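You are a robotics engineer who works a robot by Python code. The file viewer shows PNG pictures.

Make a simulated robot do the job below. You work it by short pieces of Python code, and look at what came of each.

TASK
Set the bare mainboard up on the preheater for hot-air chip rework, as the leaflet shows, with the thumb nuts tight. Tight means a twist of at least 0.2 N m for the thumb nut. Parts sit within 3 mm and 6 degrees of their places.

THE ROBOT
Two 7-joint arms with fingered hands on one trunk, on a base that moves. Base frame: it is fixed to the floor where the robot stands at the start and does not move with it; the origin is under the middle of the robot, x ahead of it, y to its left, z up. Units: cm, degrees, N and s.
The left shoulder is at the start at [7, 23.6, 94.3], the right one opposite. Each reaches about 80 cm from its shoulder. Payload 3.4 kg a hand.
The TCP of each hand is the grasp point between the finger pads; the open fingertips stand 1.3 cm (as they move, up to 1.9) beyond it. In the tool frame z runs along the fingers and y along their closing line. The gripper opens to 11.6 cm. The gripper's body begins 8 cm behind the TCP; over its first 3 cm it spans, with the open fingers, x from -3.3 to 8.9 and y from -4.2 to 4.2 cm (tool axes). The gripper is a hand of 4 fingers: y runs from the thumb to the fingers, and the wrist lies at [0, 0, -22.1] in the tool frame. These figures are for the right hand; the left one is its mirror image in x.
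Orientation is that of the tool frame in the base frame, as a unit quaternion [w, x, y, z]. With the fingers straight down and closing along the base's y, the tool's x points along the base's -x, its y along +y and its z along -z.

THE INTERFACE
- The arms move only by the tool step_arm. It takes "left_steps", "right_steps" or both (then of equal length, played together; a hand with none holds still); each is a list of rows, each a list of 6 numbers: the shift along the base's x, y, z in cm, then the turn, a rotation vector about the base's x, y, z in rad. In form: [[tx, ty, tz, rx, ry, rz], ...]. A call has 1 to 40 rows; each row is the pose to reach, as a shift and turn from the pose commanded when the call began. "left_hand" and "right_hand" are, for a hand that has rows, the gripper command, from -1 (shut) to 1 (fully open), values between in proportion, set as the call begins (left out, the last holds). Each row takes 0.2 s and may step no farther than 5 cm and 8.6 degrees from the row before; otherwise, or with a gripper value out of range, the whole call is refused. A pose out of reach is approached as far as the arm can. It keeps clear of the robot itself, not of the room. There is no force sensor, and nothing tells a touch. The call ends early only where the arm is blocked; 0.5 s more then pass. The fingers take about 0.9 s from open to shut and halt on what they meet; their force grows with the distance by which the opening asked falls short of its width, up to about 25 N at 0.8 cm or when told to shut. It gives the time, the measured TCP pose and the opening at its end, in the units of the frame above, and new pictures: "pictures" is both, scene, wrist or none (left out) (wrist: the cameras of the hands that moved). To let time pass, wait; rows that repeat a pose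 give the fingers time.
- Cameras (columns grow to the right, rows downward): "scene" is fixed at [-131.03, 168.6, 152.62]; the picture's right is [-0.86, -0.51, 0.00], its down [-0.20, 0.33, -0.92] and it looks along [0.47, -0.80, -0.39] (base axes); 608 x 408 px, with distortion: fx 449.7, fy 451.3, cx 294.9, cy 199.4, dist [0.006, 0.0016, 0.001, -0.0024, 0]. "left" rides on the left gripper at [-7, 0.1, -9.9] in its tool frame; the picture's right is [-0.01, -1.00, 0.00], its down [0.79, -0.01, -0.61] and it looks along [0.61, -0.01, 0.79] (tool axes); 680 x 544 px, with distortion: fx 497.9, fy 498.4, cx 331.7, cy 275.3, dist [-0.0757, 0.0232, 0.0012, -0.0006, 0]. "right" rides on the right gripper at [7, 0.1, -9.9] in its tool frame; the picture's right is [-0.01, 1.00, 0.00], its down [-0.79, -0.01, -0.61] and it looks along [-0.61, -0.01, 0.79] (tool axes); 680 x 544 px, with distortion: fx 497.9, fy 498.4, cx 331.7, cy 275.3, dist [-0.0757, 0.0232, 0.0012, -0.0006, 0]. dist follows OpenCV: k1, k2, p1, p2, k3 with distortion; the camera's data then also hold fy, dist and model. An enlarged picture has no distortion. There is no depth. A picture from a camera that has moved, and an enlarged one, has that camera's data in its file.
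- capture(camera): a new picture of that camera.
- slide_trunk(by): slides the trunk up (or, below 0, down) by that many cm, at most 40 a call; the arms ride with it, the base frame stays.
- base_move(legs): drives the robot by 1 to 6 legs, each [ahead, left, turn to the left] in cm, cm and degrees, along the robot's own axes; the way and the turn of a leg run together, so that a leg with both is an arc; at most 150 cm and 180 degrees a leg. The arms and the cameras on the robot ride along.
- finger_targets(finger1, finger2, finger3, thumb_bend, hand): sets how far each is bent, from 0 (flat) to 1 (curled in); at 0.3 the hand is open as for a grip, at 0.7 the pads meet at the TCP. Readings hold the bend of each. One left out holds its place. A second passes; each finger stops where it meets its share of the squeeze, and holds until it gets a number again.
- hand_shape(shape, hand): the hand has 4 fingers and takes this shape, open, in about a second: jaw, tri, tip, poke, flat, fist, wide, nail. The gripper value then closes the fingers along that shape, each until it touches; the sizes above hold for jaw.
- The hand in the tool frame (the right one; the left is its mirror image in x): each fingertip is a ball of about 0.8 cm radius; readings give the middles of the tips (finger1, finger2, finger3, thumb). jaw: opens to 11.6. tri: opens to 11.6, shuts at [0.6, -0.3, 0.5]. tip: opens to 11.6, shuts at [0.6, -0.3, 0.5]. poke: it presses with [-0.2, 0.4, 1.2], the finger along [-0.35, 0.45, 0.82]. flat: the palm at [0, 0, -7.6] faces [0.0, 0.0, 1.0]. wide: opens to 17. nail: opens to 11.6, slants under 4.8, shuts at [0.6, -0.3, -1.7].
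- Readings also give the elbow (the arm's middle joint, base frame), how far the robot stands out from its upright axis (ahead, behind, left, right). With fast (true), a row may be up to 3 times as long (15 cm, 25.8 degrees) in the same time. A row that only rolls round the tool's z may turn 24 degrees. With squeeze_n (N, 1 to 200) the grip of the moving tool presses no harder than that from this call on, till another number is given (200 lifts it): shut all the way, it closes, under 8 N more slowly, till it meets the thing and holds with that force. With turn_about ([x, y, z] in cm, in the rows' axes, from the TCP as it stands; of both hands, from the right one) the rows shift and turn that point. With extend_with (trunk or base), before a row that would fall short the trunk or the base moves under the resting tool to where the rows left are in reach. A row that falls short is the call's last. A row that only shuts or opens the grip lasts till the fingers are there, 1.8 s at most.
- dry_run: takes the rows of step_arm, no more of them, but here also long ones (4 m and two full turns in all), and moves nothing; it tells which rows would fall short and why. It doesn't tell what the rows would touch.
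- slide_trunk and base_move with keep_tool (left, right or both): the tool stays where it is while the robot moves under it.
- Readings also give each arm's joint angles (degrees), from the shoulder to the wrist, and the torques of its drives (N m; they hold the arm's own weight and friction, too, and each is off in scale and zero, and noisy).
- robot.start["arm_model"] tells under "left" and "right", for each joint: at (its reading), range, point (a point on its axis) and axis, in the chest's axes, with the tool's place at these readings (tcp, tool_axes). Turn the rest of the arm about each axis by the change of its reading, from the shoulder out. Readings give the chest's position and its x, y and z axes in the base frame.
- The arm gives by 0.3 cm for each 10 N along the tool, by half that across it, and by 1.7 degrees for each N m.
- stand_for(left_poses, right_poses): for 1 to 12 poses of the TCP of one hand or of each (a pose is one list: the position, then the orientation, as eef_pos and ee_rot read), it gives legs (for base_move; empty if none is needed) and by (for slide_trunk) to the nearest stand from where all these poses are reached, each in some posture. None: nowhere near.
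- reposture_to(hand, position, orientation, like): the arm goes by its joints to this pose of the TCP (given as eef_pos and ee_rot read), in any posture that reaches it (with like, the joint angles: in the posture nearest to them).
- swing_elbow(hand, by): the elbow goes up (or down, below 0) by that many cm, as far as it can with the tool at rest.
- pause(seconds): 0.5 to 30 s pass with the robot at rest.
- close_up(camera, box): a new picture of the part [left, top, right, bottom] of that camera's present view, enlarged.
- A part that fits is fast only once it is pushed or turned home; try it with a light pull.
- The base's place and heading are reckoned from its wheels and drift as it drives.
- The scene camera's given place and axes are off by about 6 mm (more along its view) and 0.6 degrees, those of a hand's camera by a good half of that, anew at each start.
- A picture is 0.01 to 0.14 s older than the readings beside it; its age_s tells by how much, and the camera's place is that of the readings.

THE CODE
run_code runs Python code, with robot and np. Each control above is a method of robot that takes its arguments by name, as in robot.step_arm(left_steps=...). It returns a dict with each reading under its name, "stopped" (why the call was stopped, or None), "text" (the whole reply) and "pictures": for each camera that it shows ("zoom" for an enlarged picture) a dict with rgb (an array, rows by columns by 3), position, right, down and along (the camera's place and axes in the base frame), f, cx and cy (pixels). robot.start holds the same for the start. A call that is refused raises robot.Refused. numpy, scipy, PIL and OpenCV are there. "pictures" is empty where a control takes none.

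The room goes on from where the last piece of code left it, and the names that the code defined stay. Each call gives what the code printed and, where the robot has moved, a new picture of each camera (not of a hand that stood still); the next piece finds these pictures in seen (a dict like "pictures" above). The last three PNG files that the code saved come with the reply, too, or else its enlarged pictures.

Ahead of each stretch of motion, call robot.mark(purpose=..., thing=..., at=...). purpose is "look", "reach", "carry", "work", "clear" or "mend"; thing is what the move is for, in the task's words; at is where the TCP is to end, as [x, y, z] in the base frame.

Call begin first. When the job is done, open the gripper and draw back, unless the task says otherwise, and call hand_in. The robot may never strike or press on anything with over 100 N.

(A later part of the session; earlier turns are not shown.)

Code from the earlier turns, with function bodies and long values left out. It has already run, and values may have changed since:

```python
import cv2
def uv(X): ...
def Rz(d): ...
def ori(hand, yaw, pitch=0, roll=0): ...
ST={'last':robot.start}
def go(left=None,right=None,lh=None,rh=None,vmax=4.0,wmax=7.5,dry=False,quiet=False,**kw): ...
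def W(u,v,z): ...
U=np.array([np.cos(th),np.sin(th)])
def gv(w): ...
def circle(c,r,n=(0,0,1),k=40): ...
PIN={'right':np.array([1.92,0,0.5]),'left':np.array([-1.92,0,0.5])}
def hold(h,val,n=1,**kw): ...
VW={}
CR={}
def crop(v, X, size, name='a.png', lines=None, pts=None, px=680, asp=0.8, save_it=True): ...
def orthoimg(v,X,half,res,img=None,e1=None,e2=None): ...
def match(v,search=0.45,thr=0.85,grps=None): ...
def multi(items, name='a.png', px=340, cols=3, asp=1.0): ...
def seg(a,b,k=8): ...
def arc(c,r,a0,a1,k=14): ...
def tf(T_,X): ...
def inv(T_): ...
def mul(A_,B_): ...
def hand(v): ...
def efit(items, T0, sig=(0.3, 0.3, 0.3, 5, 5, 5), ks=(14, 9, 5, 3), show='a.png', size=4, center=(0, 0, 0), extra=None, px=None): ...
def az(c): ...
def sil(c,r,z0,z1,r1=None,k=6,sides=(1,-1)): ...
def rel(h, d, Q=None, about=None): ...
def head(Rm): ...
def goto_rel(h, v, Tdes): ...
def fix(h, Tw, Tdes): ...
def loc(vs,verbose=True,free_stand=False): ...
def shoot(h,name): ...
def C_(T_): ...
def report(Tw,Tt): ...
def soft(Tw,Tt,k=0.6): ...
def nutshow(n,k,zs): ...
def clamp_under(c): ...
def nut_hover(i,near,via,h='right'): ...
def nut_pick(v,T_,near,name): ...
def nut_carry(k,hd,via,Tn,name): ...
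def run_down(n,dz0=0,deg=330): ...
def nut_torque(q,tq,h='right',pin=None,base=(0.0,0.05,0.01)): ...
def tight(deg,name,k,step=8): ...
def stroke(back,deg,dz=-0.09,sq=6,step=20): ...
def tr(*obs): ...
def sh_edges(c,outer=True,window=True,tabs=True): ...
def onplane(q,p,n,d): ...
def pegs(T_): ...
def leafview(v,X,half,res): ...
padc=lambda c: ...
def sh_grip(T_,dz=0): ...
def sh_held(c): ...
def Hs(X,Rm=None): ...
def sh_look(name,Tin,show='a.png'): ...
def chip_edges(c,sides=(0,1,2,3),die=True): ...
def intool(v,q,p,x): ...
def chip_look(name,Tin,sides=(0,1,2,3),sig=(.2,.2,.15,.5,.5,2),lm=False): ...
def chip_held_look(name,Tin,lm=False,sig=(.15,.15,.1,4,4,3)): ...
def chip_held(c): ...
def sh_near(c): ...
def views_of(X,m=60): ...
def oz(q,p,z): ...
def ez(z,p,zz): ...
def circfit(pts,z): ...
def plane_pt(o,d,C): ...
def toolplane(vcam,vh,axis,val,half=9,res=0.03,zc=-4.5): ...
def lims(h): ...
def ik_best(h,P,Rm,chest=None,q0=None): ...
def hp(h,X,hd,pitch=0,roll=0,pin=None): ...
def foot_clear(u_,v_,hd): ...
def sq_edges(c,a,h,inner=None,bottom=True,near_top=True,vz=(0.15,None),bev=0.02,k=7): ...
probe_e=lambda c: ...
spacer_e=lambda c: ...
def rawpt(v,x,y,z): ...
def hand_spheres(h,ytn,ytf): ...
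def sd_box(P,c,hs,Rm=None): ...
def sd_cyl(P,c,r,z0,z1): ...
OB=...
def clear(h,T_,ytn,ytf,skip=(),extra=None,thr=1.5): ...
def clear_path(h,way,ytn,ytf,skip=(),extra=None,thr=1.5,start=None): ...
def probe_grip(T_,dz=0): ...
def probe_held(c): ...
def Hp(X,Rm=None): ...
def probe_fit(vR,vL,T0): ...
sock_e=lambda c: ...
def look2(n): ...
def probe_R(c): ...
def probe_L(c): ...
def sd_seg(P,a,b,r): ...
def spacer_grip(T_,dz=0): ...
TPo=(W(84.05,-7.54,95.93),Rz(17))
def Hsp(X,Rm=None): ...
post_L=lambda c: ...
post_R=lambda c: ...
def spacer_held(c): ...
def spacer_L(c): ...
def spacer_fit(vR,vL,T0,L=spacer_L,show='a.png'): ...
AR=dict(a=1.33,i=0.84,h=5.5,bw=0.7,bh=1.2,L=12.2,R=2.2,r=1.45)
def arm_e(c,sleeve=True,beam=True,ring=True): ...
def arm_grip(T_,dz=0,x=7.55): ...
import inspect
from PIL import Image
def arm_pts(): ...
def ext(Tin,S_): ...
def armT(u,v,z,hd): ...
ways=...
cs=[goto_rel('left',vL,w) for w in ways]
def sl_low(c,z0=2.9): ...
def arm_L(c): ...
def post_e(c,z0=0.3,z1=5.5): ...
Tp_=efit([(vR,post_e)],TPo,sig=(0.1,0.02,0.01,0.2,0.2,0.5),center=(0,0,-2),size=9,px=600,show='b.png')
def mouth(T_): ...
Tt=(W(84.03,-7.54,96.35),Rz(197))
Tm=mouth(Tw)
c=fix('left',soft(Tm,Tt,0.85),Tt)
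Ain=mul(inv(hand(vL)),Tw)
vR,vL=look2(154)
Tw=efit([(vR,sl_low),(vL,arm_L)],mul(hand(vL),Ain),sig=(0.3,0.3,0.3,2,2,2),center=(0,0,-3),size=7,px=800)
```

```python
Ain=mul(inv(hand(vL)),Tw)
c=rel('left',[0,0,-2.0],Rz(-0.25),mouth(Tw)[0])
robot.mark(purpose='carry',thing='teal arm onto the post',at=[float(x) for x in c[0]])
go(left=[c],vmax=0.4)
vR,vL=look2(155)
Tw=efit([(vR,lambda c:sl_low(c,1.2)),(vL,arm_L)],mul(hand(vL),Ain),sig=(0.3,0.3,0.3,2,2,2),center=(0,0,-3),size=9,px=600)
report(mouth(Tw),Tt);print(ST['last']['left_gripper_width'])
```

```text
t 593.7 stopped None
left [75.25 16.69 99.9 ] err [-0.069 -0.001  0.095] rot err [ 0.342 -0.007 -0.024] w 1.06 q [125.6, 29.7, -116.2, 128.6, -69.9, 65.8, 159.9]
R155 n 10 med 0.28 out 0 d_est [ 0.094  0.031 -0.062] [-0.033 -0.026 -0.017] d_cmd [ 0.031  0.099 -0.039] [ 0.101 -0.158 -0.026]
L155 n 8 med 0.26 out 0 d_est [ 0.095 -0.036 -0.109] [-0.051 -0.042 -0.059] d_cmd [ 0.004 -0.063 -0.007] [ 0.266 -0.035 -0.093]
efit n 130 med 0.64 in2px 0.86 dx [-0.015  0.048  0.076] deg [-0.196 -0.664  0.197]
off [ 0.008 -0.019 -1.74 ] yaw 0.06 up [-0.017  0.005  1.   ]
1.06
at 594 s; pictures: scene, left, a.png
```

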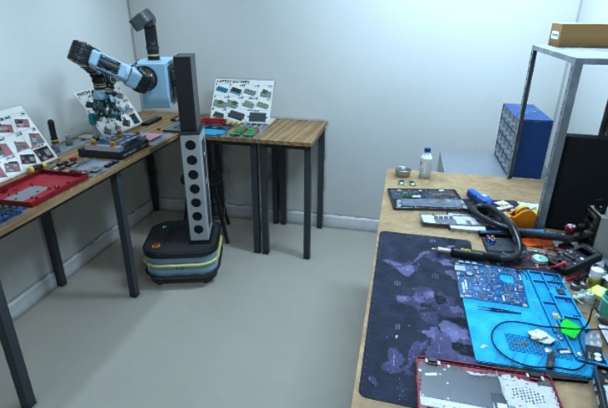

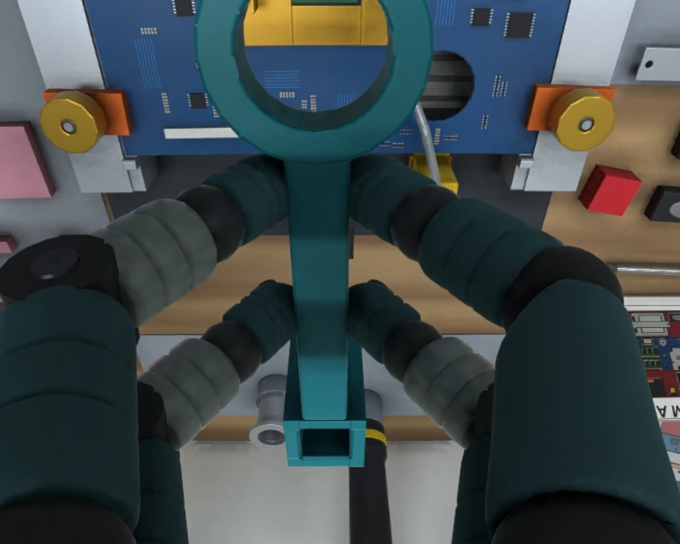

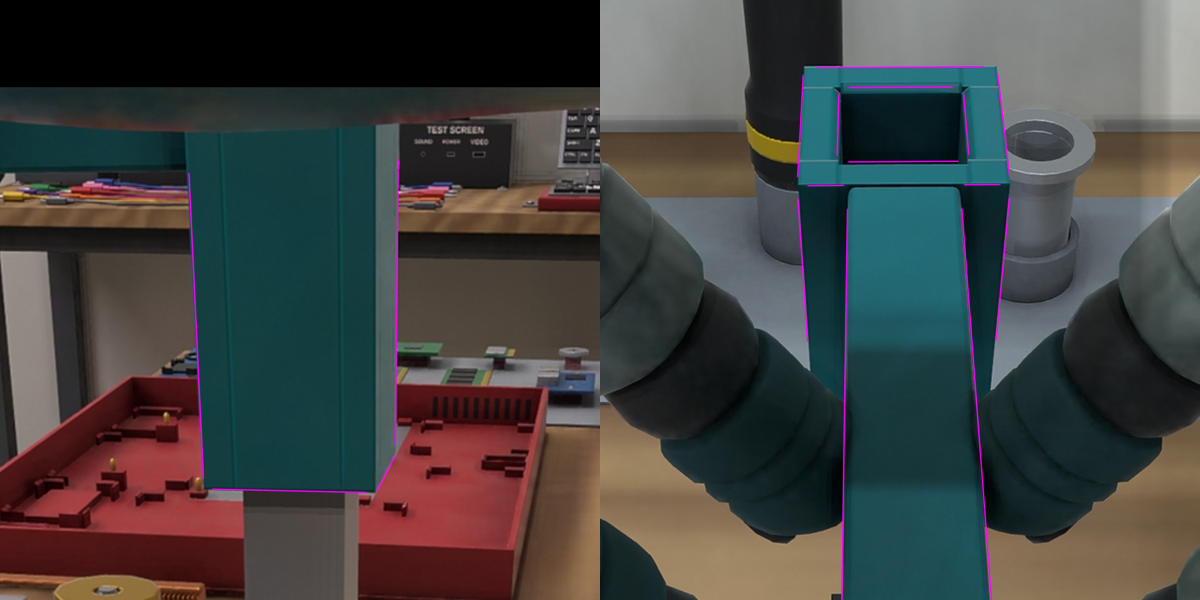

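```python
Ain=mul(inv(hand(vL)),Tw)
Tm=mouth(Tw);Tt=(W(84.04,-7.55,Tm[0][2]),Rz(197))
c0=fix('left',Tm,(Tt[0]+[0,0,-0.3],Tt[1]));c=(c0[0]+[0,0,-2.3],c0[1])
robot.mark(purpose='carry',thing='teal arm onto the post',at=[float(x) for x in c[0]])
go(left=[c0,c],vmax=0.5,wmax=1)
vR,vL=look2(156)
Tw=efit([(vR,lambda c:sl_low(c,1.3)),(vL,arm_L)],mul(hand(vL),Ain),sig=(0.3,0.3,0.3,2,2,2),center=(0,0,-3),size=9,px=600)
report(mouth(Tw),Tt);print(ST['last']['left_gripper_width'],uv(mouth(Tw)[0]))
```

```text
t 595.3 stopped None
left [75.33 16.63 97.33] err [-0.082 -0.08  -0.003] rot err [-0.001 -0.046  0.136] w 1.06 q [123.5, 27.8, -119.5, 127.9, -72.4, 62.6, 160.4]
R156 n 8 med 0.25 out 0 d_est [ 0.074  0.034 -0.062] [-0.036 -0.014 -0.022] d_cmd [ 0.044  0.116 -0.058] [ 0.092 -0.132 -0.027]
L156 n 9 med 0.19 out 0 d_est [ 0.124 -0.033  0.001] [-0.066 -0.054 -0.068] d_cmd [ 0.029 -0.02   0.021] [-0.089 -0.048  0.051]
efit n 127 med 0.79 in2px 0.87 dx [-0.011 -0.018  0.015] deg [-0.329 -0.003 -0.2  ]
off [ 0.003 -0.022 -2.568] yaw -0.05 up [0.003 0.011 1.   ]
1.06 [84.043 -7.572 92.043]
at 595 s; pictures: scene, left, a.png
```

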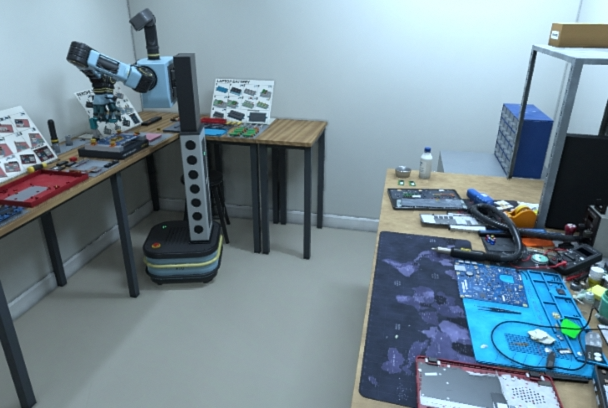

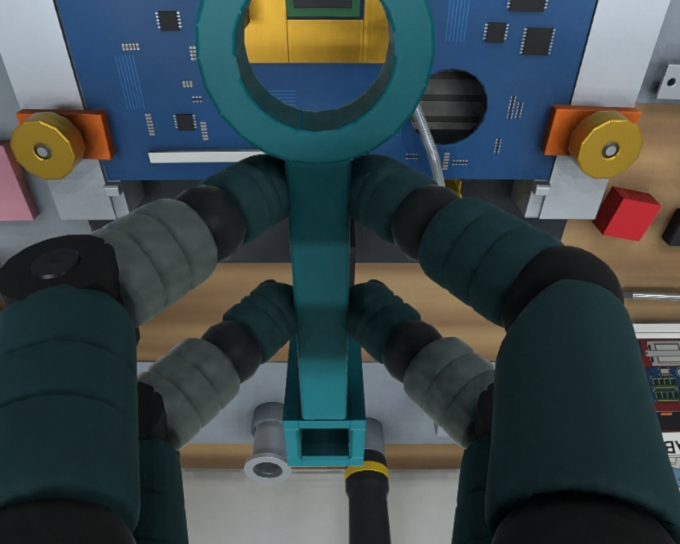

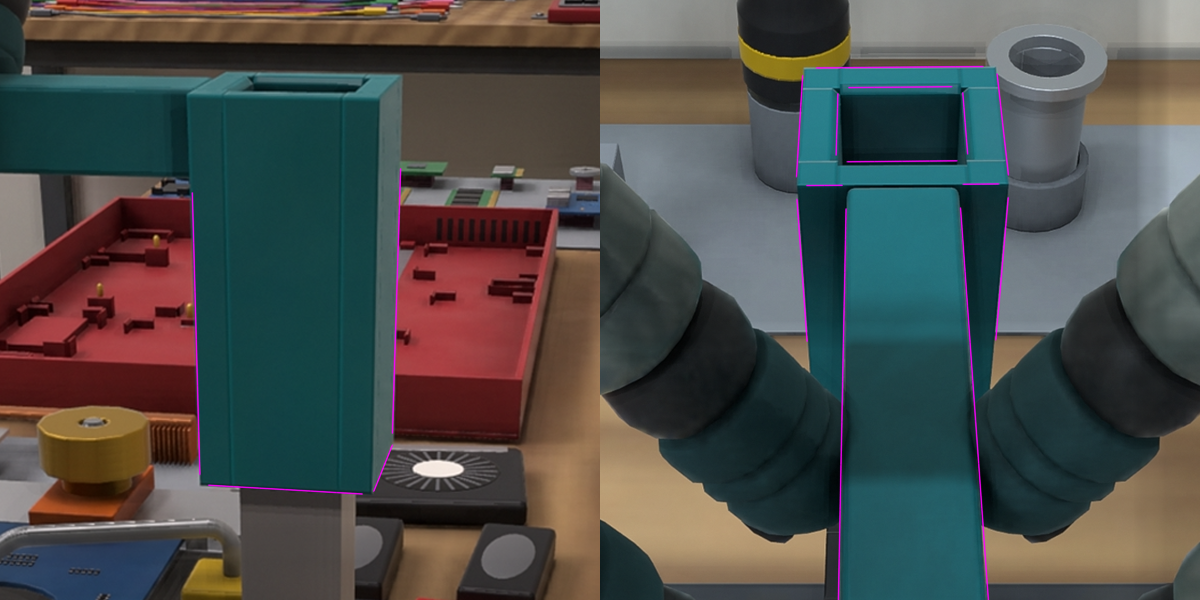

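```python
Ain=mul(inv(hand(vL)),Tw)
c=rel('left',[0,0,-4.2])
print(clear('left',(vL['P']+[0,0,-4.2],vL['R']),1.3,1.3,skip=('arm',),thr=3))
robot.mark(purpose='carry',thing='teal arm onto the post',at=[float(x) for x in c[0]])
go(left=[c],vmax=0.55)
vR,vL=look2(157)
def sl_all(c): return [x for x in sq_edges(c,AR['a'],AR['h'],vz=(1.3,None)) ]
Tw=efit([(vR,sl_all),(vL,arm_L)],mul(hand(vL),Ain),sig=(0.3,0.3,0.3,2,2,2),center=(0,0,-3),size=10,px=700)
report(mouth(Tw),Tt);print(ST['last']['left_gripper_width'],uv(mouth(Tw)[0]))
crop(vR,mouth(Tw)[0],5,'b.png');
```

```text
{}
t 597.8 stopped None
left [75.33 16.64 93.31] err [-0.082 -0.067  0.177] rot err [-0.001 -0.047  0.022] w 1.06 q [119.0, 24.9, -123.9, 127.2, -79.5, 58.0, 163.6]
R157 n 6 med 0.34 out 0 d_est [ 0.093  0.026 -0.064] [-0.004 -0.06  -0.019] d_cmd [ 0.02  0.09 -0.04] [ 0.13  -0.192 -0.027]
L157 n 9 med 0.24 out 0 d_est [ 0.114  0.03  -0.091] [-0.07  -0.021  0.021] d_cmd [ 0.037 -0.049  0.061] [-0.049 -0.069 -0.011]
efit n 139 med 0.74 in2px 0.90 dx [-0.019 -0.014  0.036] deg [ 0.912  0.188 -0.031]
off [-0.008  0.024 -6.688] yaw -0.14 up [ 0.001 -0.005  1.   ]
1.06 [84.032 -7.526 87.923]
at 598 s; pictures: scene, left, a.png, b.png
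```

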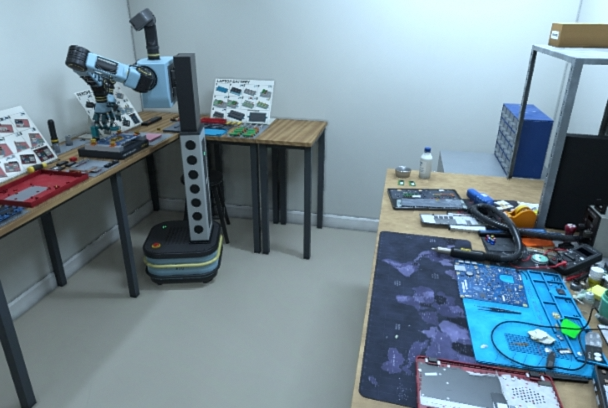

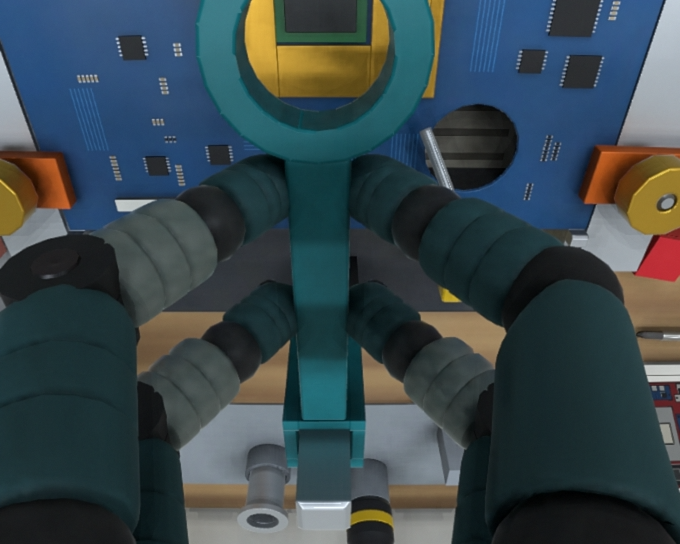

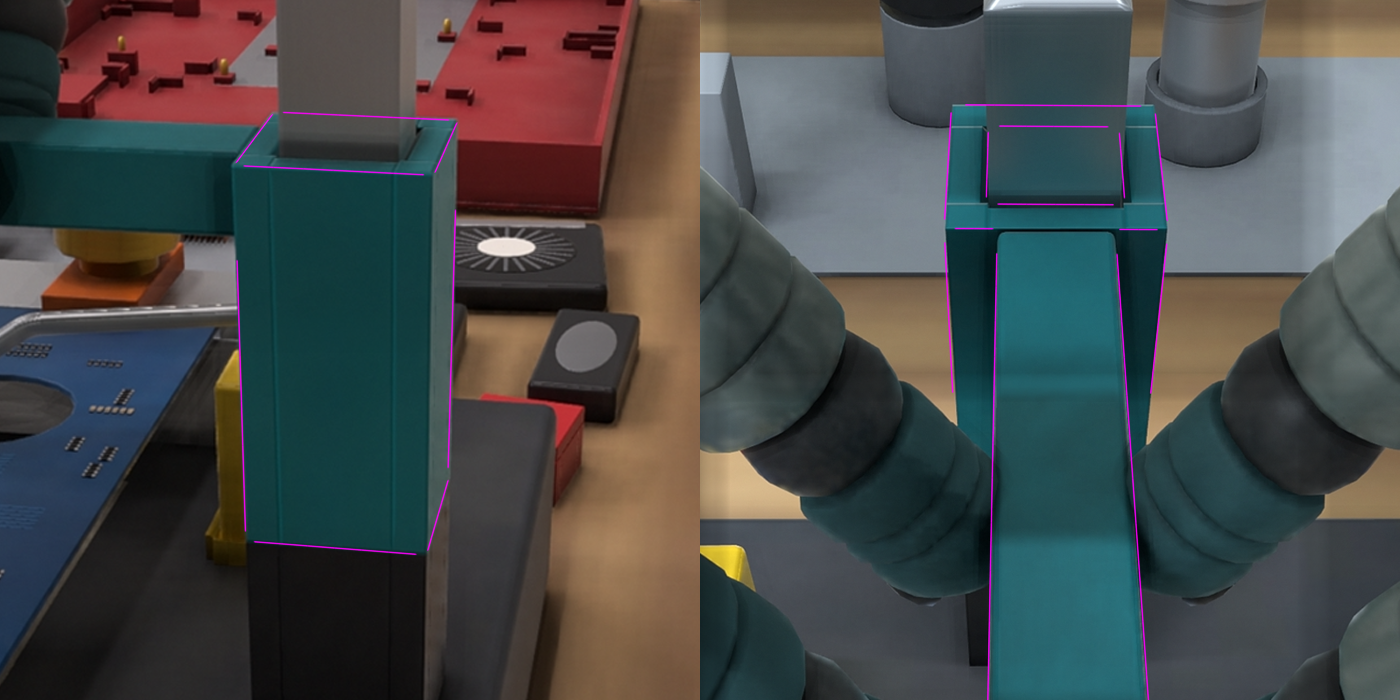

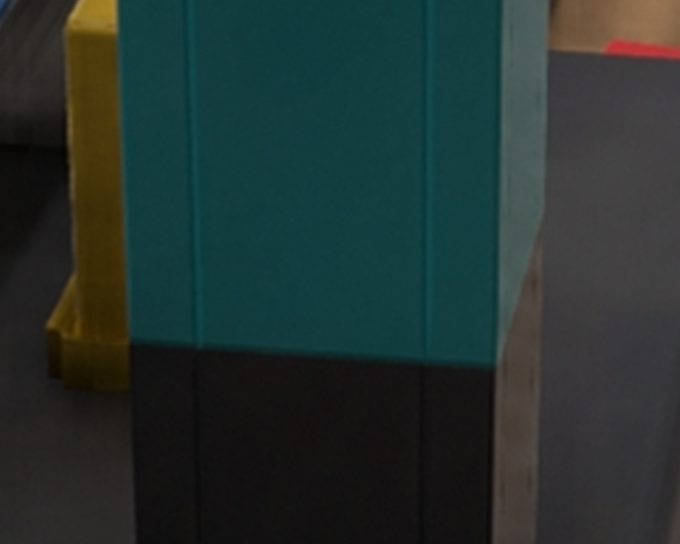

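```python
TArm=Tw
Xn=W(105.84,-12.97,83.5);Xw=W(107.9,-4.9,88);Xc=W(83.5,10.5,81)
print(views_of(Xn)[:16]);print(views_of(Xw)[:16]);print(views_of(Xc)[:16])
multi([(VW[n],Xn,8) for n in ['L150','L151','L152','L153','L156','L157']],'a.png',px=480)
multi([(VW[n],Xc,6) for n in ['L153','L154','L155','L156','R113','R115']],'b.png',px=480)
```

```text
[(22, 'L19'), (22, 'L20'), (23, 'L151'), (23, 'L152'), (24, 'L18'), (26, 'L150'), (27, 'L21'), (32, 'R57'), (33, 'R56'), (34, 'R143'), (35, 'R121'), (35, 'R140'), (35, 'R141'), (35, 'R142'), (36, 'R137'), (37, 'R62')]
[(15, 'L151'), (15, 'L152'), (17, 'L150'), (31, 'L17'), (37, 'R137'), (41, 'R15'), (41, 'R16'), (43, 'L156'), (44, 'L155'), (45, 'L153'), (45, 'L154'), (50, 'R10'), (50, 'R11'), (53, 'R9'), (62, 'R12')]
[(23, 'R105'), (24, 'R104'), (25, 'R103'), (26, 'L25'), (29, 'L24'), (30, 'L22'), (30, 'L23'), (30, 'R115'), (31, 'R113'), (31, 'R114'), (32, 'R11'), (33, 'R10'), (33, 'R125'), (34, 'L137'), (34, 'L138'), (34, 'L140')]
at 598 s; pictures: a.png, b.png
```

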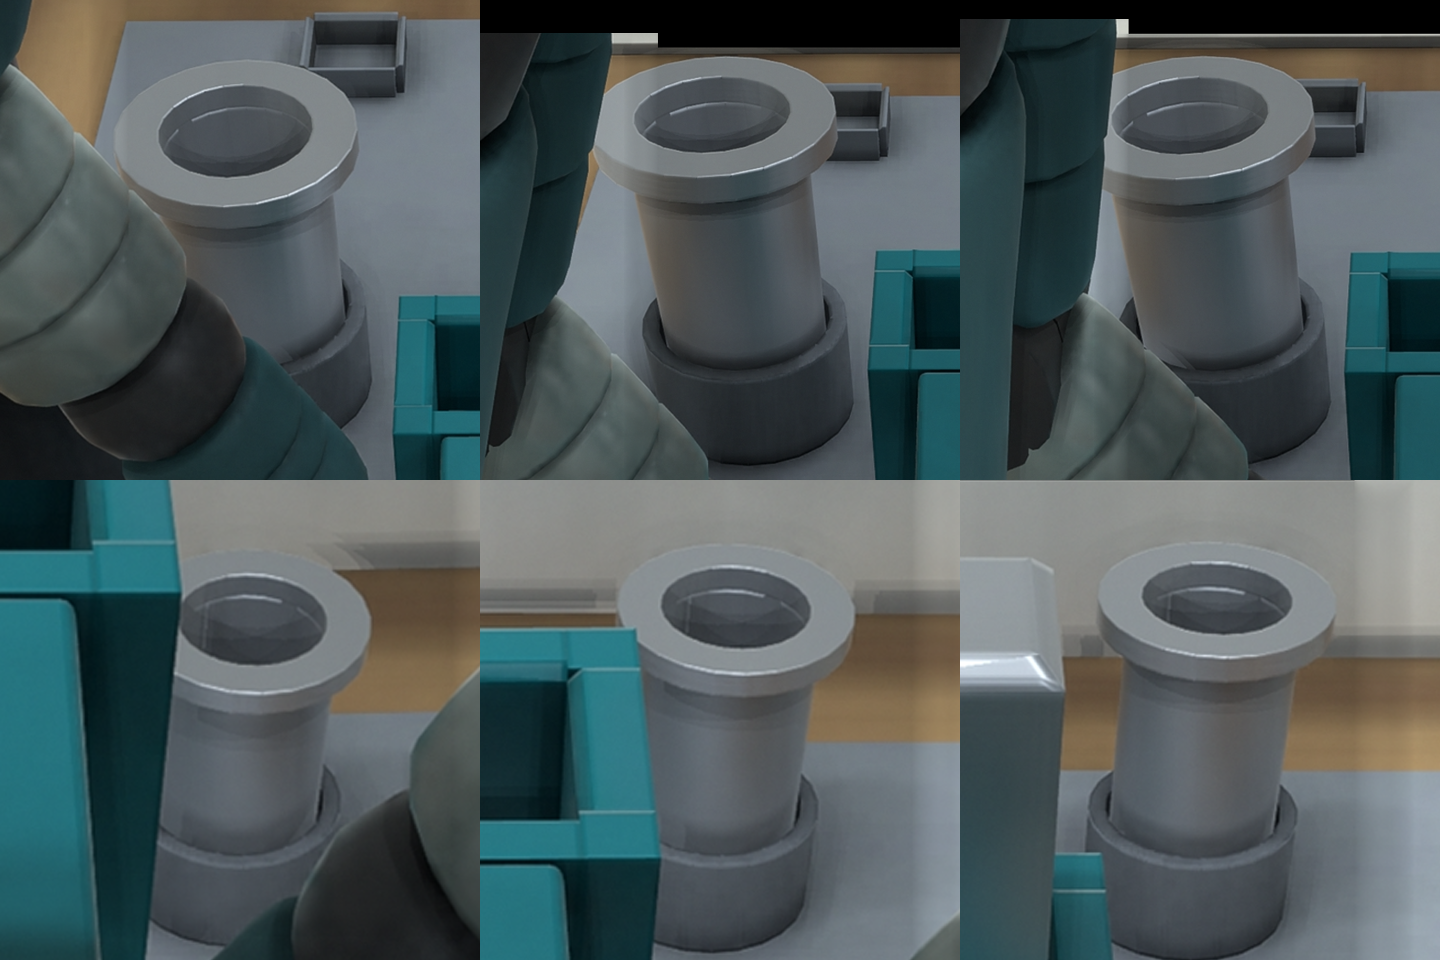

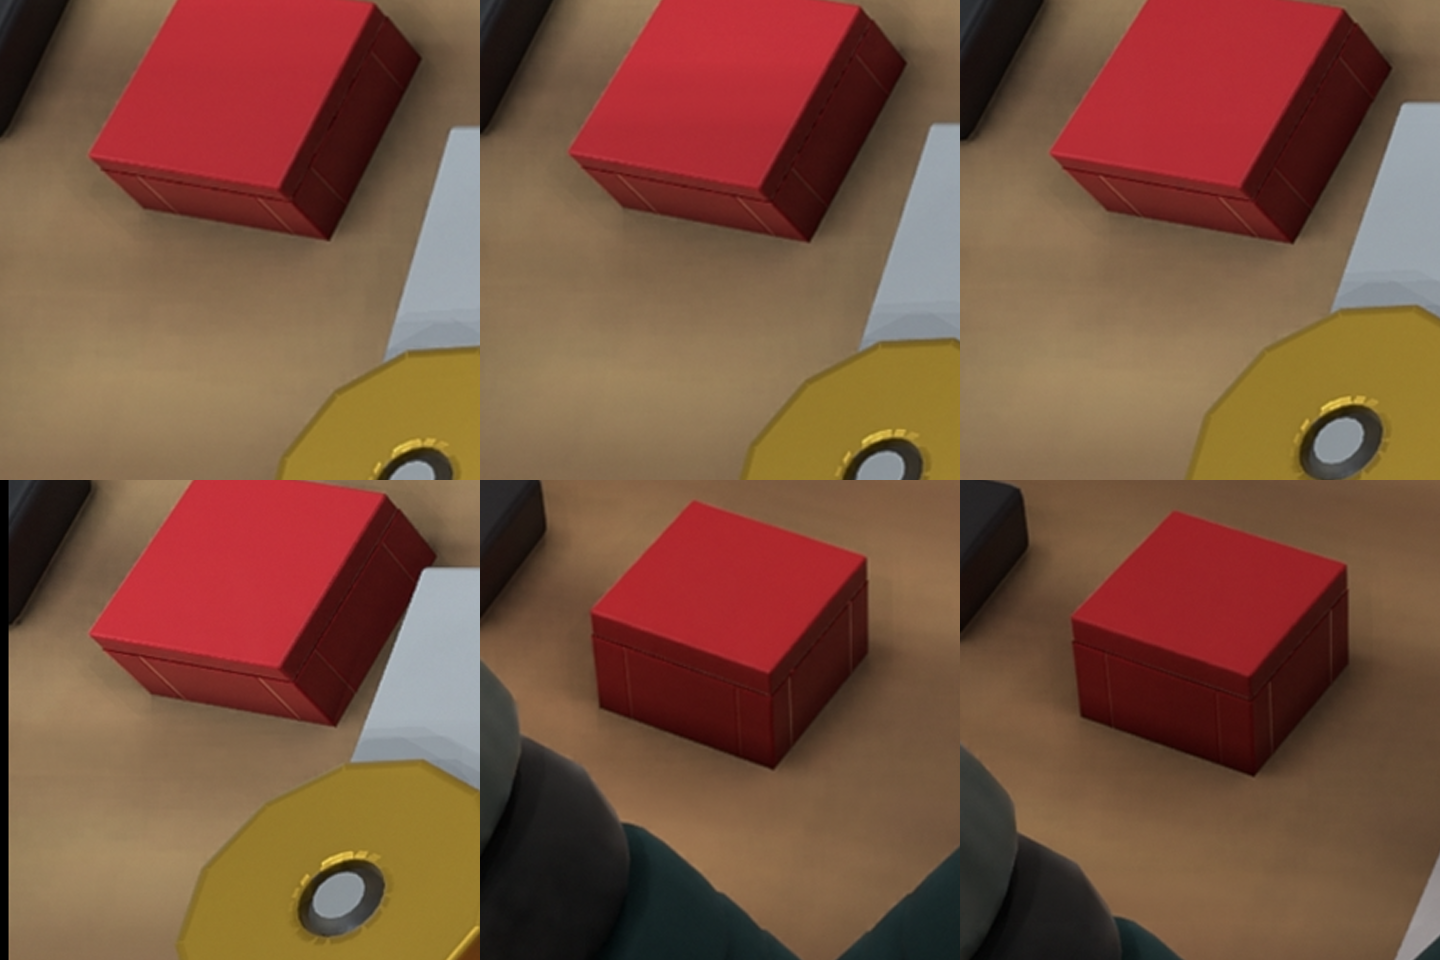

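```python
qs=CR['b']['qs']
def pb(i,x,y): return (qs[i],x-480*(i%3),y-480*(i//3))
cor={'A':[pb(0,90,156),pb(3,90,634),pb(4,591,610),pb(5,1072,620)],'B':[pb(0,279,190),pb(3,279,668),pb(4,769,674),pb(5,1249,677)],'C':[pb(0,374,4),pb(3,384,494),pb(4,867,558),pb(5,1347,565)],'Bb':[pb(0,329,240),pb(3,336,726),pb(4,774,769),pb(5,1254,776)]}
for k,o in cor.items(): print(k,tr(*o))
```

```text
A (array([84.52, 12.53, 81.41]), array([0.02, 0.01, 0.06, 0.04]))
B (array([83.97,  9.97, 81.43]), array([0.02, 0.01, 0.03, 0.02]))
C (array([86.52,  9.46, 81.45]), array([0.01, 0.02, 0.02, 0.02]))
Bb (array([83.97,  9.97, 79.87]), array([0.01, 0.01, 0.03, 0.02]))
at 598 s; pictures: none, as the robot has not moved
```

```python
CP=dict(a=1.32,h=1.55)
def cap_e(c): return sq_edges(c,CP['a'],CP['h'],k=7)
TCap=efit([(VW[n],cap_e) for n in ['L153','L155','R113','R115']],(W(85.52,11.0,81.43),Rz(6.7)),sig=(0.2,0.2,0.1,0.1,0.1,3),ks=(6,4,3),center=(0,0,-0.7),size=5,px=420)
print(uv(TCap[0]),head(TCap[1]))
NZ=dict(R=1.87,r=1.17,t=0.4,b=1.4,h=5.25)
def noz_e(c,z1=-2.9,far=True):
    p=NZ;a=az(c)
    return [circle([0,0,0],p['r'],k=24),arc([0,0,0],p['R'],a+95,a+265,12),arc([0,0,0],p['R'],a-80,a+80,12),arc([0,0,-p['t']],p['R'],a-75,a+75,12)]+sil(c,p['b'],-1.6,z1)
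TN=efit([(VW[n],noz_e) for n in ['L151','L150','L156','L157']],(W(105.84,-12.97,85.35),np.eye(3)),sig=(0.3,0.3,0.3,0.5,0.5,0.01),center=(0,0,-2),size=7,px=480,show='b.png')
print(uv(TN[0]),TN[1][:,2])
```

```text
efit n 224 med 0.69 in2px 0.94 dx [ 0.002 -0.001  0.021] deg [ 0.003 -0.006 -0.229]
[85.522 10.998 81.451] 6.470914161733621
efit n 209 med 0.66 in2px 0.92 dx [-0.096 -0.059  0.224] deg [-0.065 -0.475  0.   ]
[105.73  -12.996  85.574] [-0.008  0.001  1.   ]
at 598 s; pictures: a.png, b.png
```

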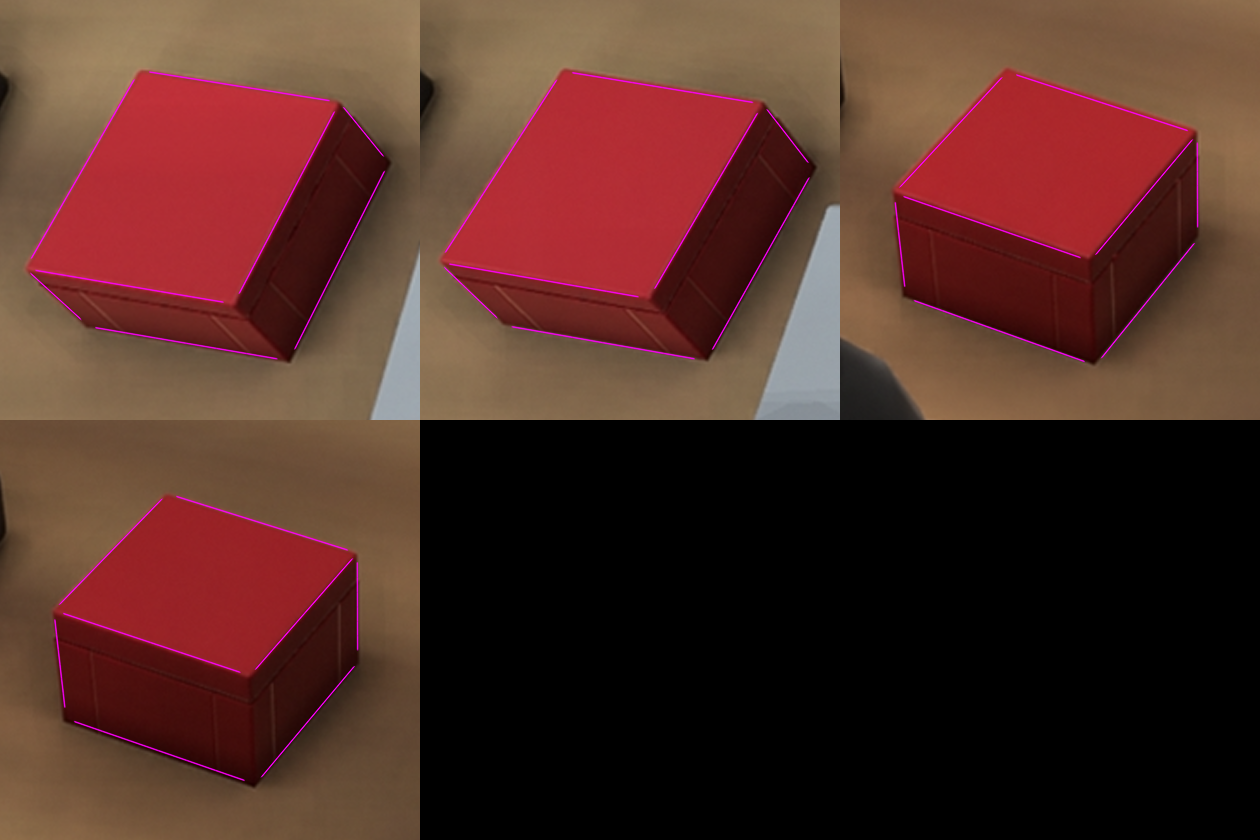

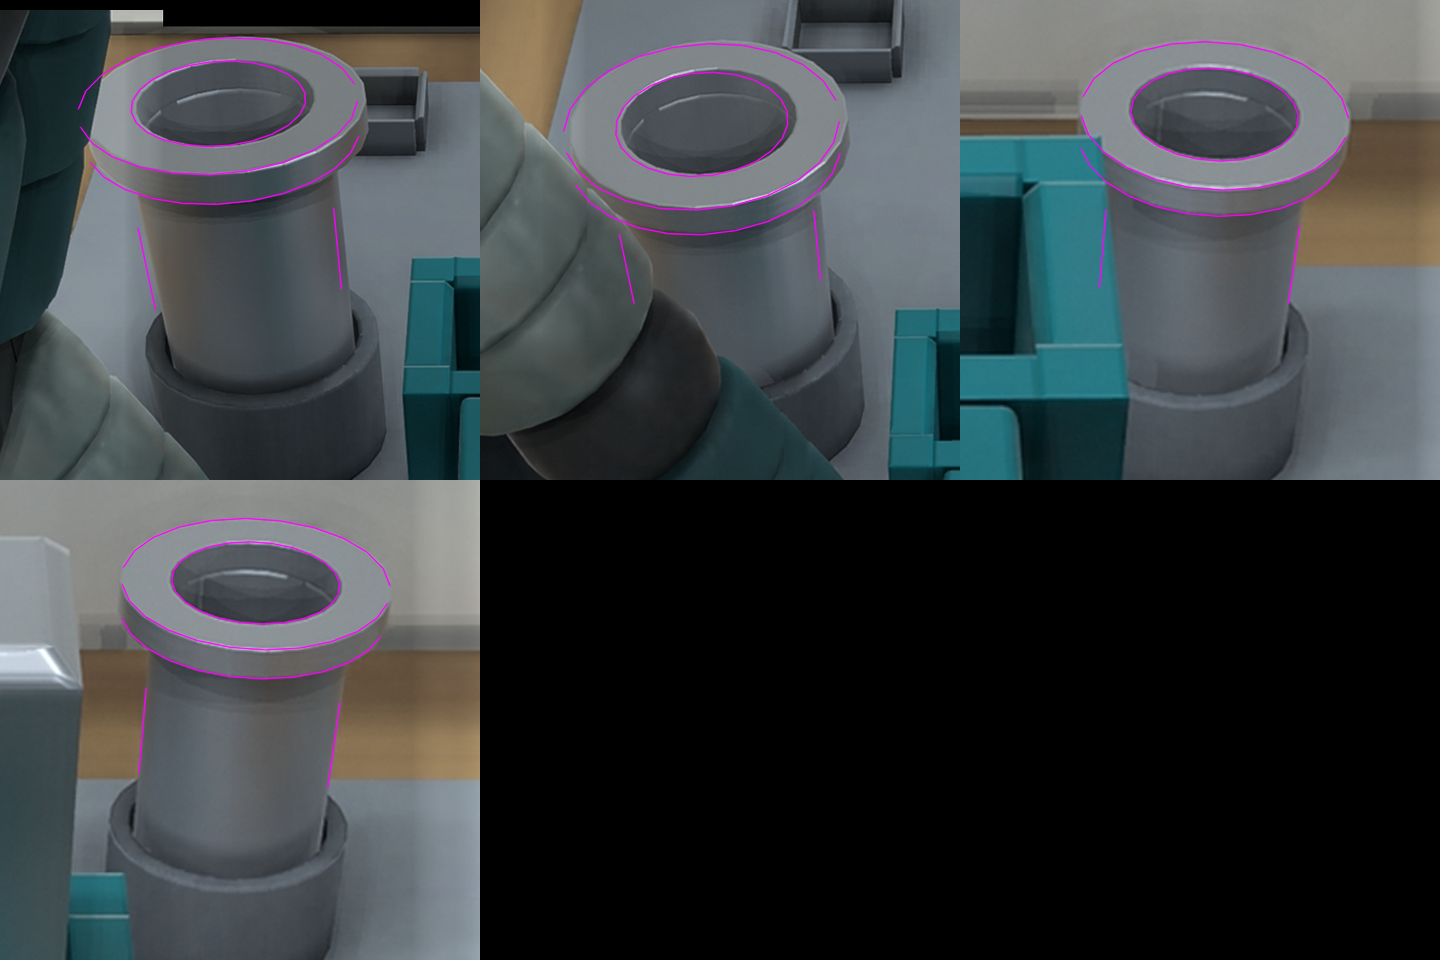

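```python
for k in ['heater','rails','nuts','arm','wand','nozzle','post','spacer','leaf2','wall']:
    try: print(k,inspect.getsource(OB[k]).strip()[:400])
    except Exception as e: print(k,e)
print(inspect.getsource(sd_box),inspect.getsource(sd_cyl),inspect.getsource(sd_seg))
e2=np.r_[-U,0]
ims=[]
for n in ['L153','R11']:
    im=orthoimg(VW[n],W(85,12,80.7),12,0.03,img=VW[n]['rgb'])[0].copy()
    for i in range(-10,11,5):
        p=int(400+i/0.03);cv2.line(im,(p,0),(p,800),(255,255,0),1);cv2.line(im,(0,p),(800,p),(255,255,0),1)
        cv2.putText(im,'v%d'%(12-i),(p+2,15),0,0.5,(255,255,0));cv2.putText(im,'u%d'%(85-i),(2,p-3),0,0.5,(255,255,0))
    ims.append(im)
Image.fromarray(np.concatenate(ims,1)).save('a.png')
```

```text
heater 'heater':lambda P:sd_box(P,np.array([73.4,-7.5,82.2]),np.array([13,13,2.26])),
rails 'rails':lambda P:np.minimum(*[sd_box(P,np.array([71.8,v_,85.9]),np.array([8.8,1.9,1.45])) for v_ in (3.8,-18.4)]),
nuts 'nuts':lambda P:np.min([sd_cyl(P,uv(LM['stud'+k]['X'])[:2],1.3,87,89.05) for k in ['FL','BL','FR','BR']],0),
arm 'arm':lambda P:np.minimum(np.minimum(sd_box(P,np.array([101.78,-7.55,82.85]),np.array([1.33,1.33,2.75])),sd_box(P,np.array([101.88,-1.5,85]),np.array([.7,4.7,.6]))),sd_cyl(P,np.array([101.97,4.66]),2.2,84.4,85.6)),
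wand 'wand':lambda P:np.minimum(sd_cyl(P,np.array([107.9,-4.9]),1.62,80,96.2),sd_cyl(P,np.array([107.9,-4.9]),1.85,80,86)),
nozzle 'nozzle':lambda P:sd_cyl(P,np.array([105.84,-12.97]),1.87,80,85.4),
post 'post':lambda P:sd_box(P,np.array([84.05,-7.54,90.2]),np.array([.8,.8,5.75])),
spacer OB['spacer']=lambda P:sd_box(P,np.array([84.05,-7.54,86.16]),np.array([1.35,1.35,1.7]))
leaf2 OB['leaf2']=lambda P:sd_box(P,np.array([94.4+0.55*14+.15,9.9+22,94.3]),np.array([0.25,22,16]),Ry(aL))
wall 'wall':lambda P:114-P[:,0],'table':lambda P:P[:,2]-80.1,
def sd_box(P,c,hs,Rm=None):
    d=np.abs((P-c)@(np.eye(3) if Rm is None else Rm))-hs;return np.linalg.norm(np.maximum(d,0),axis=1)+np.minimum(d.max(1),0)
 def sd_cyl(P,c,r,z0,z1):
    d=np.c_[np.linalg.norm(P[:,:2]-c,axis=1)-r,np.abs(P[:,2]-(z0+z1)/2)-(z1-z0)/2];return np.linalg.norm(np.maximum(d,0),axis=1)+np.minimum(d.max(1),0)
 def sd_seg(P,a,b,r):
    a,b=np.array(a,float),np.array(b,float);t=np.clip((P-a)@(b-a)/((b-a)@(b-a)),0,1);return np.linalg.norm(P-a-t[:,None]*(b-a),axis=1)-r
at 598 s; pictures: a.png
```

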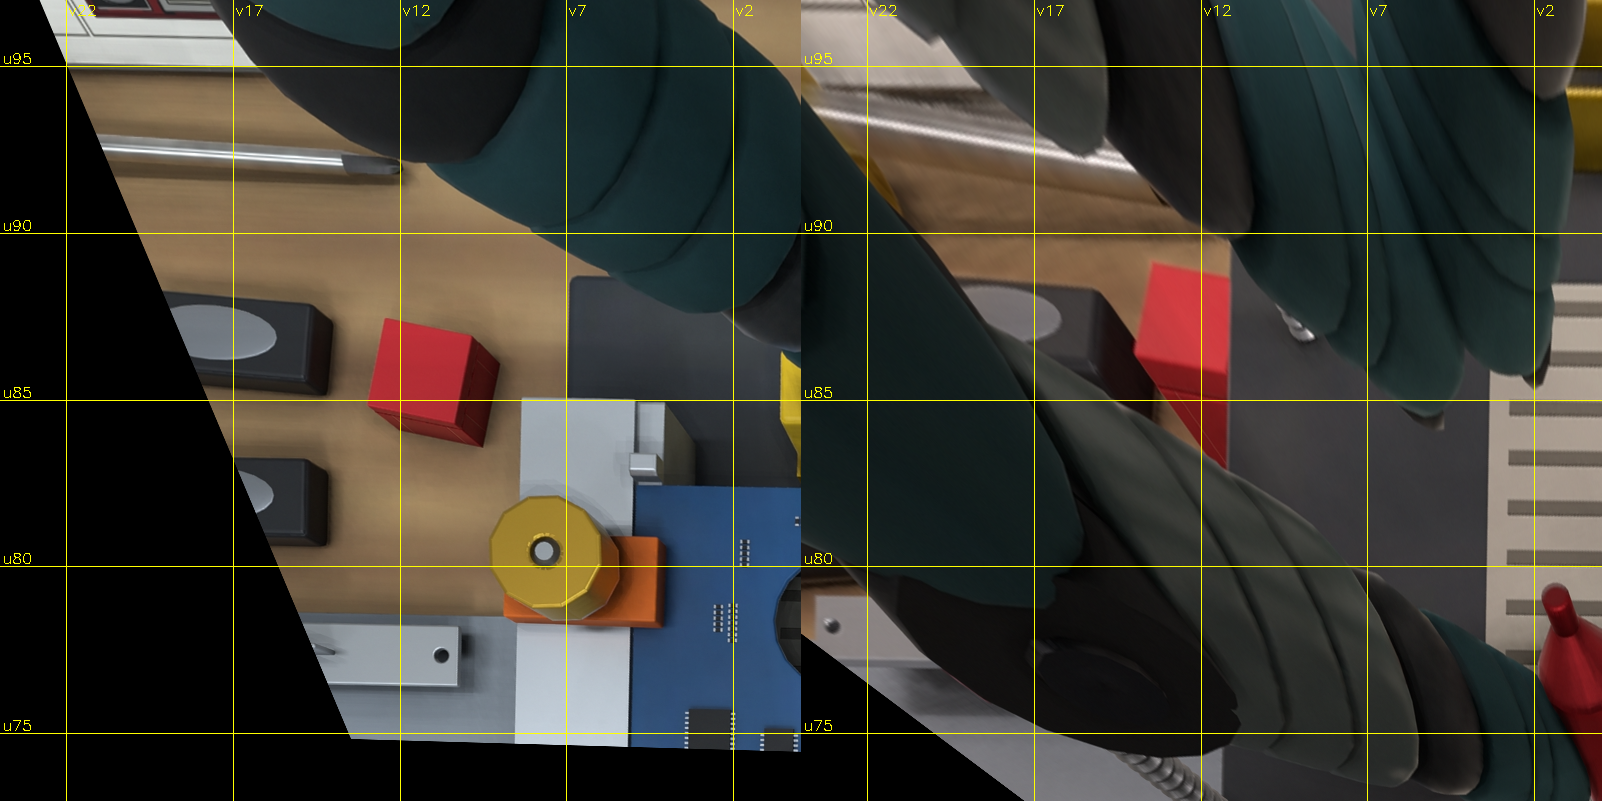

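```python
OB['arm']=lambda P:np.minimum(np.minimum(sd_box(P,np.array([84.05,-7.54,90.65]),np.array([1.36,1.36,2.76])),sd_box(P,np.array([78,-7.43,92.8]),np.array([4.8,.75,.62]))),sd_cyl(P,np.array([71.85,-7.32]),2.2,92.2,93.42))
OB['speakers']=lambda P:np.minimum(sd_box(P,np.array([86.7,18,80.6]),np.array([1.5,3.8,.7])),sd_box(P,np.array([82,18,80.6]),np.array([1.4,3.8,.7])))
OB['driver']=lambda P:sd_seg(P,[91.9,12,80.5],[93,25,81.2],0.5)
OB['cap']=lambda P:sd_box(P,np.array([85.52,11,80.68]),np.array([1.32,1.32,.78]),Rz(-11.5))
OB['nozzle']=lambda P:sd_cyl(P,np.array([105.73,-13.0]),1.87,80,85.55)
print(PIN)
def cap_grip(T_,dz=0,p=12):
    Rg=ori('left',head(T_[1])-90,p);return (tf(T_,[0,0,-0.42+dz])[0]-Rg@np.array([-1.9,0,0.42]),Rg)
Tg=cap_grip(TCap);Th=cap_grip(TCap,4.0)
print(clear('left',Tg,2.7,2.7,thr=2.5),clear('left',Tg,2.0,0.65,thr=2.5))
T0=hand(vL)
w1=(T0[0]+[0,0,3],T0[1]);w2=hp('left',(79,1,98.5),-40,4,pin=(0,0,0));w3=hp('left',(84,8.6,91.5),-88,10,pin=(0,0,0))
ways=[w1,w2,w3,Th]
print(clear_path('left',ways,2.7,2.7,start=T0,thr=2.5))
go(left=[C_(w) for w in ways],dry=True)
Tp=cap_grip((W(84.05,-7.54,96.23),Rz(17)));print(clear('left',Tp,2.0,0.65,thr=2.5))
for T_ in (Tg,Tp): print(ik_best('left',*C_(T_)))
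```

```text
{'right': array([1.92, 0.  , 0.5 ]), 'left': array([-1.92,  0.  ,  0.5 ])}
{'table': -0.08, 'heater': 0.86, 'board': 2.21, 'rails': 2.09, 'speakers': 1.62, 'driver': 2.43, 'cap': 0.58} {'table': -0.08, 'heater': 0.92, 'rails': 2.31, 'speakers': 1.74, 'cap': -0.12}
[{'arm': 1.01}, {'arm': 1.83}, {}, {'rails': 1.36, 'board': 1.92, 'heater': 1.33}]
15 rows every row is in reach
left fingertips at the last pose, as now bent (base frame): [[76.9, 36.7, 85.0], [77.3, 33.0, 85.8], [79.7, 33.3, 85.8], [79.3, 36.9, 85.0]]
{'post': 0.4, 'arm': 1.38}
(array([  84.681,   47.996, -111.543,   93.357,  -82.532,   61.394,   13.48 ]), np.float64(0.0004601025525584903), np.float64(35.45650906928621))
(array([  98.199,   31.78 , -100.836,  110.678,  -79.467,   71.052,   59.059]), np.float64(0.00021221562868957525), np.float64(33.32237521732981))
at 598 s; pictures: scene
```

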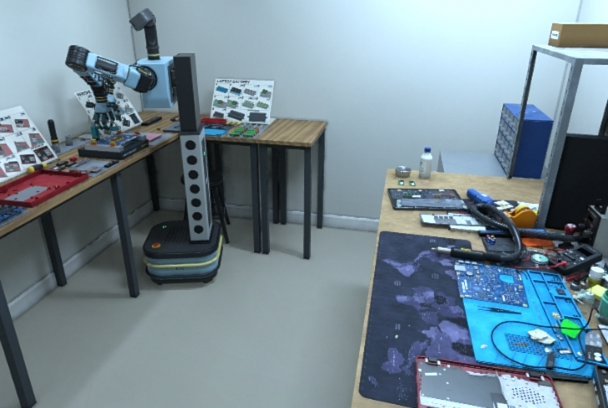

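```python
robot.mark(purpose='clear',thing='teal arm',at=[float(x) for x in C_(w1)[0]])
hold('left',gv(3.9))
robot.mark(purpose='reach',thing='red cap',at=[float(x) for x in C_(Th)[0]])
go(left=[rel('left',[0,0,3])]+[C_(w) for w in ways[1:]],vmax=3.2,wmax=7)
vR=shoot('right','R158');match(vR,0.45,0.85);loc([vR])
TArm=efit([(vR,sl_all)],TArm,sig=(0.05,0.02,0.2,0.3,1,1),center=(0,0,-3),size=12,px=600,show='b.png');print(uv(TArm[0]),Rz(-18)@TArm[1][:,2])
vL=shoot('left','L158');print(match(vL,0.45,0.85))
T4=efit([(vL,cap_e)],TCap,sig=(0.3,0.3,0.05,0.1,0.1,2),center=(0,0,-0.7),size=8,px=600);print(uv(T4[0]),head(T4[1]))
```

```text
t 599.0 None w 3.98 [[-1.84, 2.71, 0.55], [1.92, 2.69, 0.45], [1.88, -2.66, 0.34], [-1.82, -2.78, 0.54]] [0.57, 0.57, 0.57, 0.56]
t 603.0 stopped None
left [78.21 35.25 85.73] err [-0.042  0.133 -0.038] rot err [ 0.01  -0.117  0.051] w 3.97 q [98.8, 47.8, -123.0, 97.9, -74.3, 59.3, 13.5]
R158 n 8 med 0.35 out 0 d_est [ 0.087  0.017 -0.063] [-0.025 -0.024 -0.022] d_cmd [ 0.01   0.119 -0.042] [ 0.096 -0.16  -0.031]
efit n 51 med 0.48 in2px 0.96 dx [-0.018 -0.003 -0.009] deg [ 0.14  -0.284 -0.58 ]
[84.019 -7.552 93.414] [-0.004 -0.006  1.   ]
0
efit n 49 med 1.11 in2px 0.82 dx [-0.09  -0.047  0.127] deg [-0.023 -0.    -0.071]
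[85.421 10.981 81.579] 6.39956341741861
at 603 s; pictures: scene, left, b.png, a.png
```

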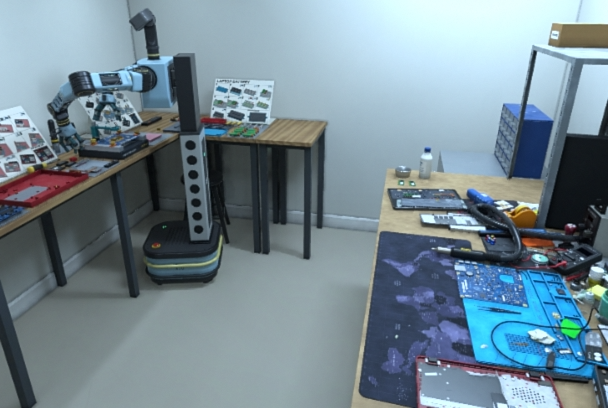

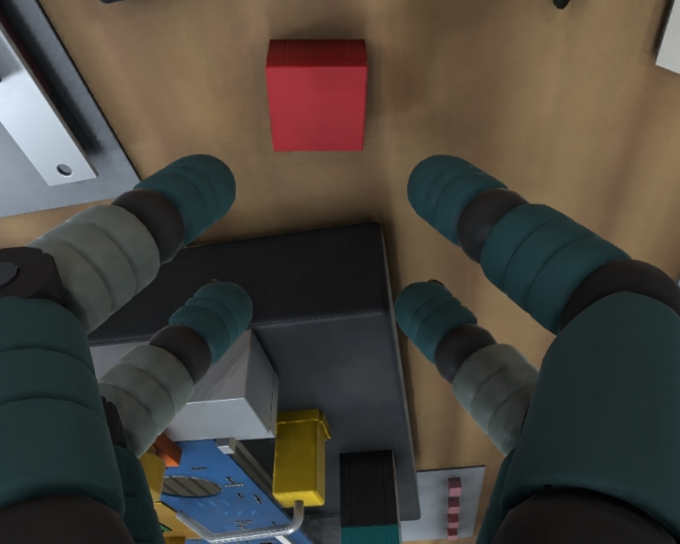

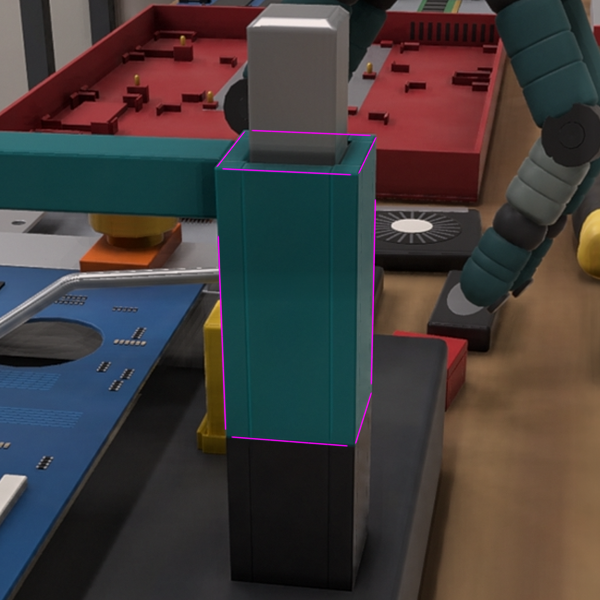

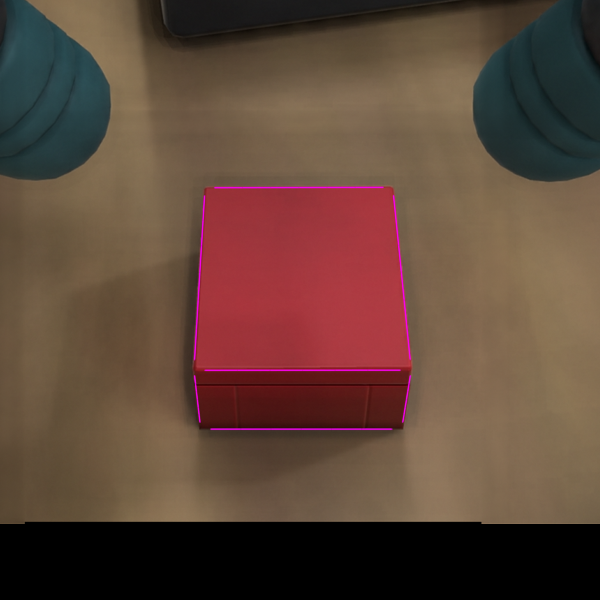

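```python
CP['a']=1.34
T4=efit([(vL,cap_e)],TCap,sig=(0.3,0.3,0.03,0.1,0.1,2),center=(0,0,-0.7),size=8,show=None);print(uv(T4[0]),head(T4[1]))
Tg=cap_grip(T4,0.02)
print(clear_path('left',[Tg],2.75,2.75,start=hand(vL)))
c=goto_rel('left',vL,Tg)
robot.mark(purpose='reach',thing='red cap',at=[float(x) for x in c[0]])
go(left=[c],vmax=1.4)
vL=shoot('left','L159')
T5=efit([(vL,cap_e)],T4,sig=(0.3,0.3,0.1,0.1,0.1,2),center=(0,0,-0.7),size=8,px=600);print(tf(inv(hand(vL)),tf(T5,[0,0,-0.42])),uv(T5[0]))
```

```text
efit n 36 med 0.58 in2px 0.81 dx [-0.089 -0.008 -0.001] deg [-0.002 -0.006 -0.55 ]
[85.434 11.018 81.45 ] 5.921091994879364
[{'heater': 0.81, 'cap': 0.54, 'table': -0.06}]
t 604.1 stopped None
left [78.22 34.9  81.87] err [ 0.057 -0.127 -0.007] rot err [-0.161 -0.093  0.267] w 3.97 q [93.6, 45.6, -123.7, 94.5, -76.0, 55.3, 12.2]
efit n 33 med 0.41 in2px 0.88 dx [ 0.063 -0.071 -0.02 ] deg [ 0.002 -0.001  0.023]
[[-1.888 -0.024  0.511]] [85.473 10.932 81.431]
at 604 s; pictures: scene, left, a.png
```

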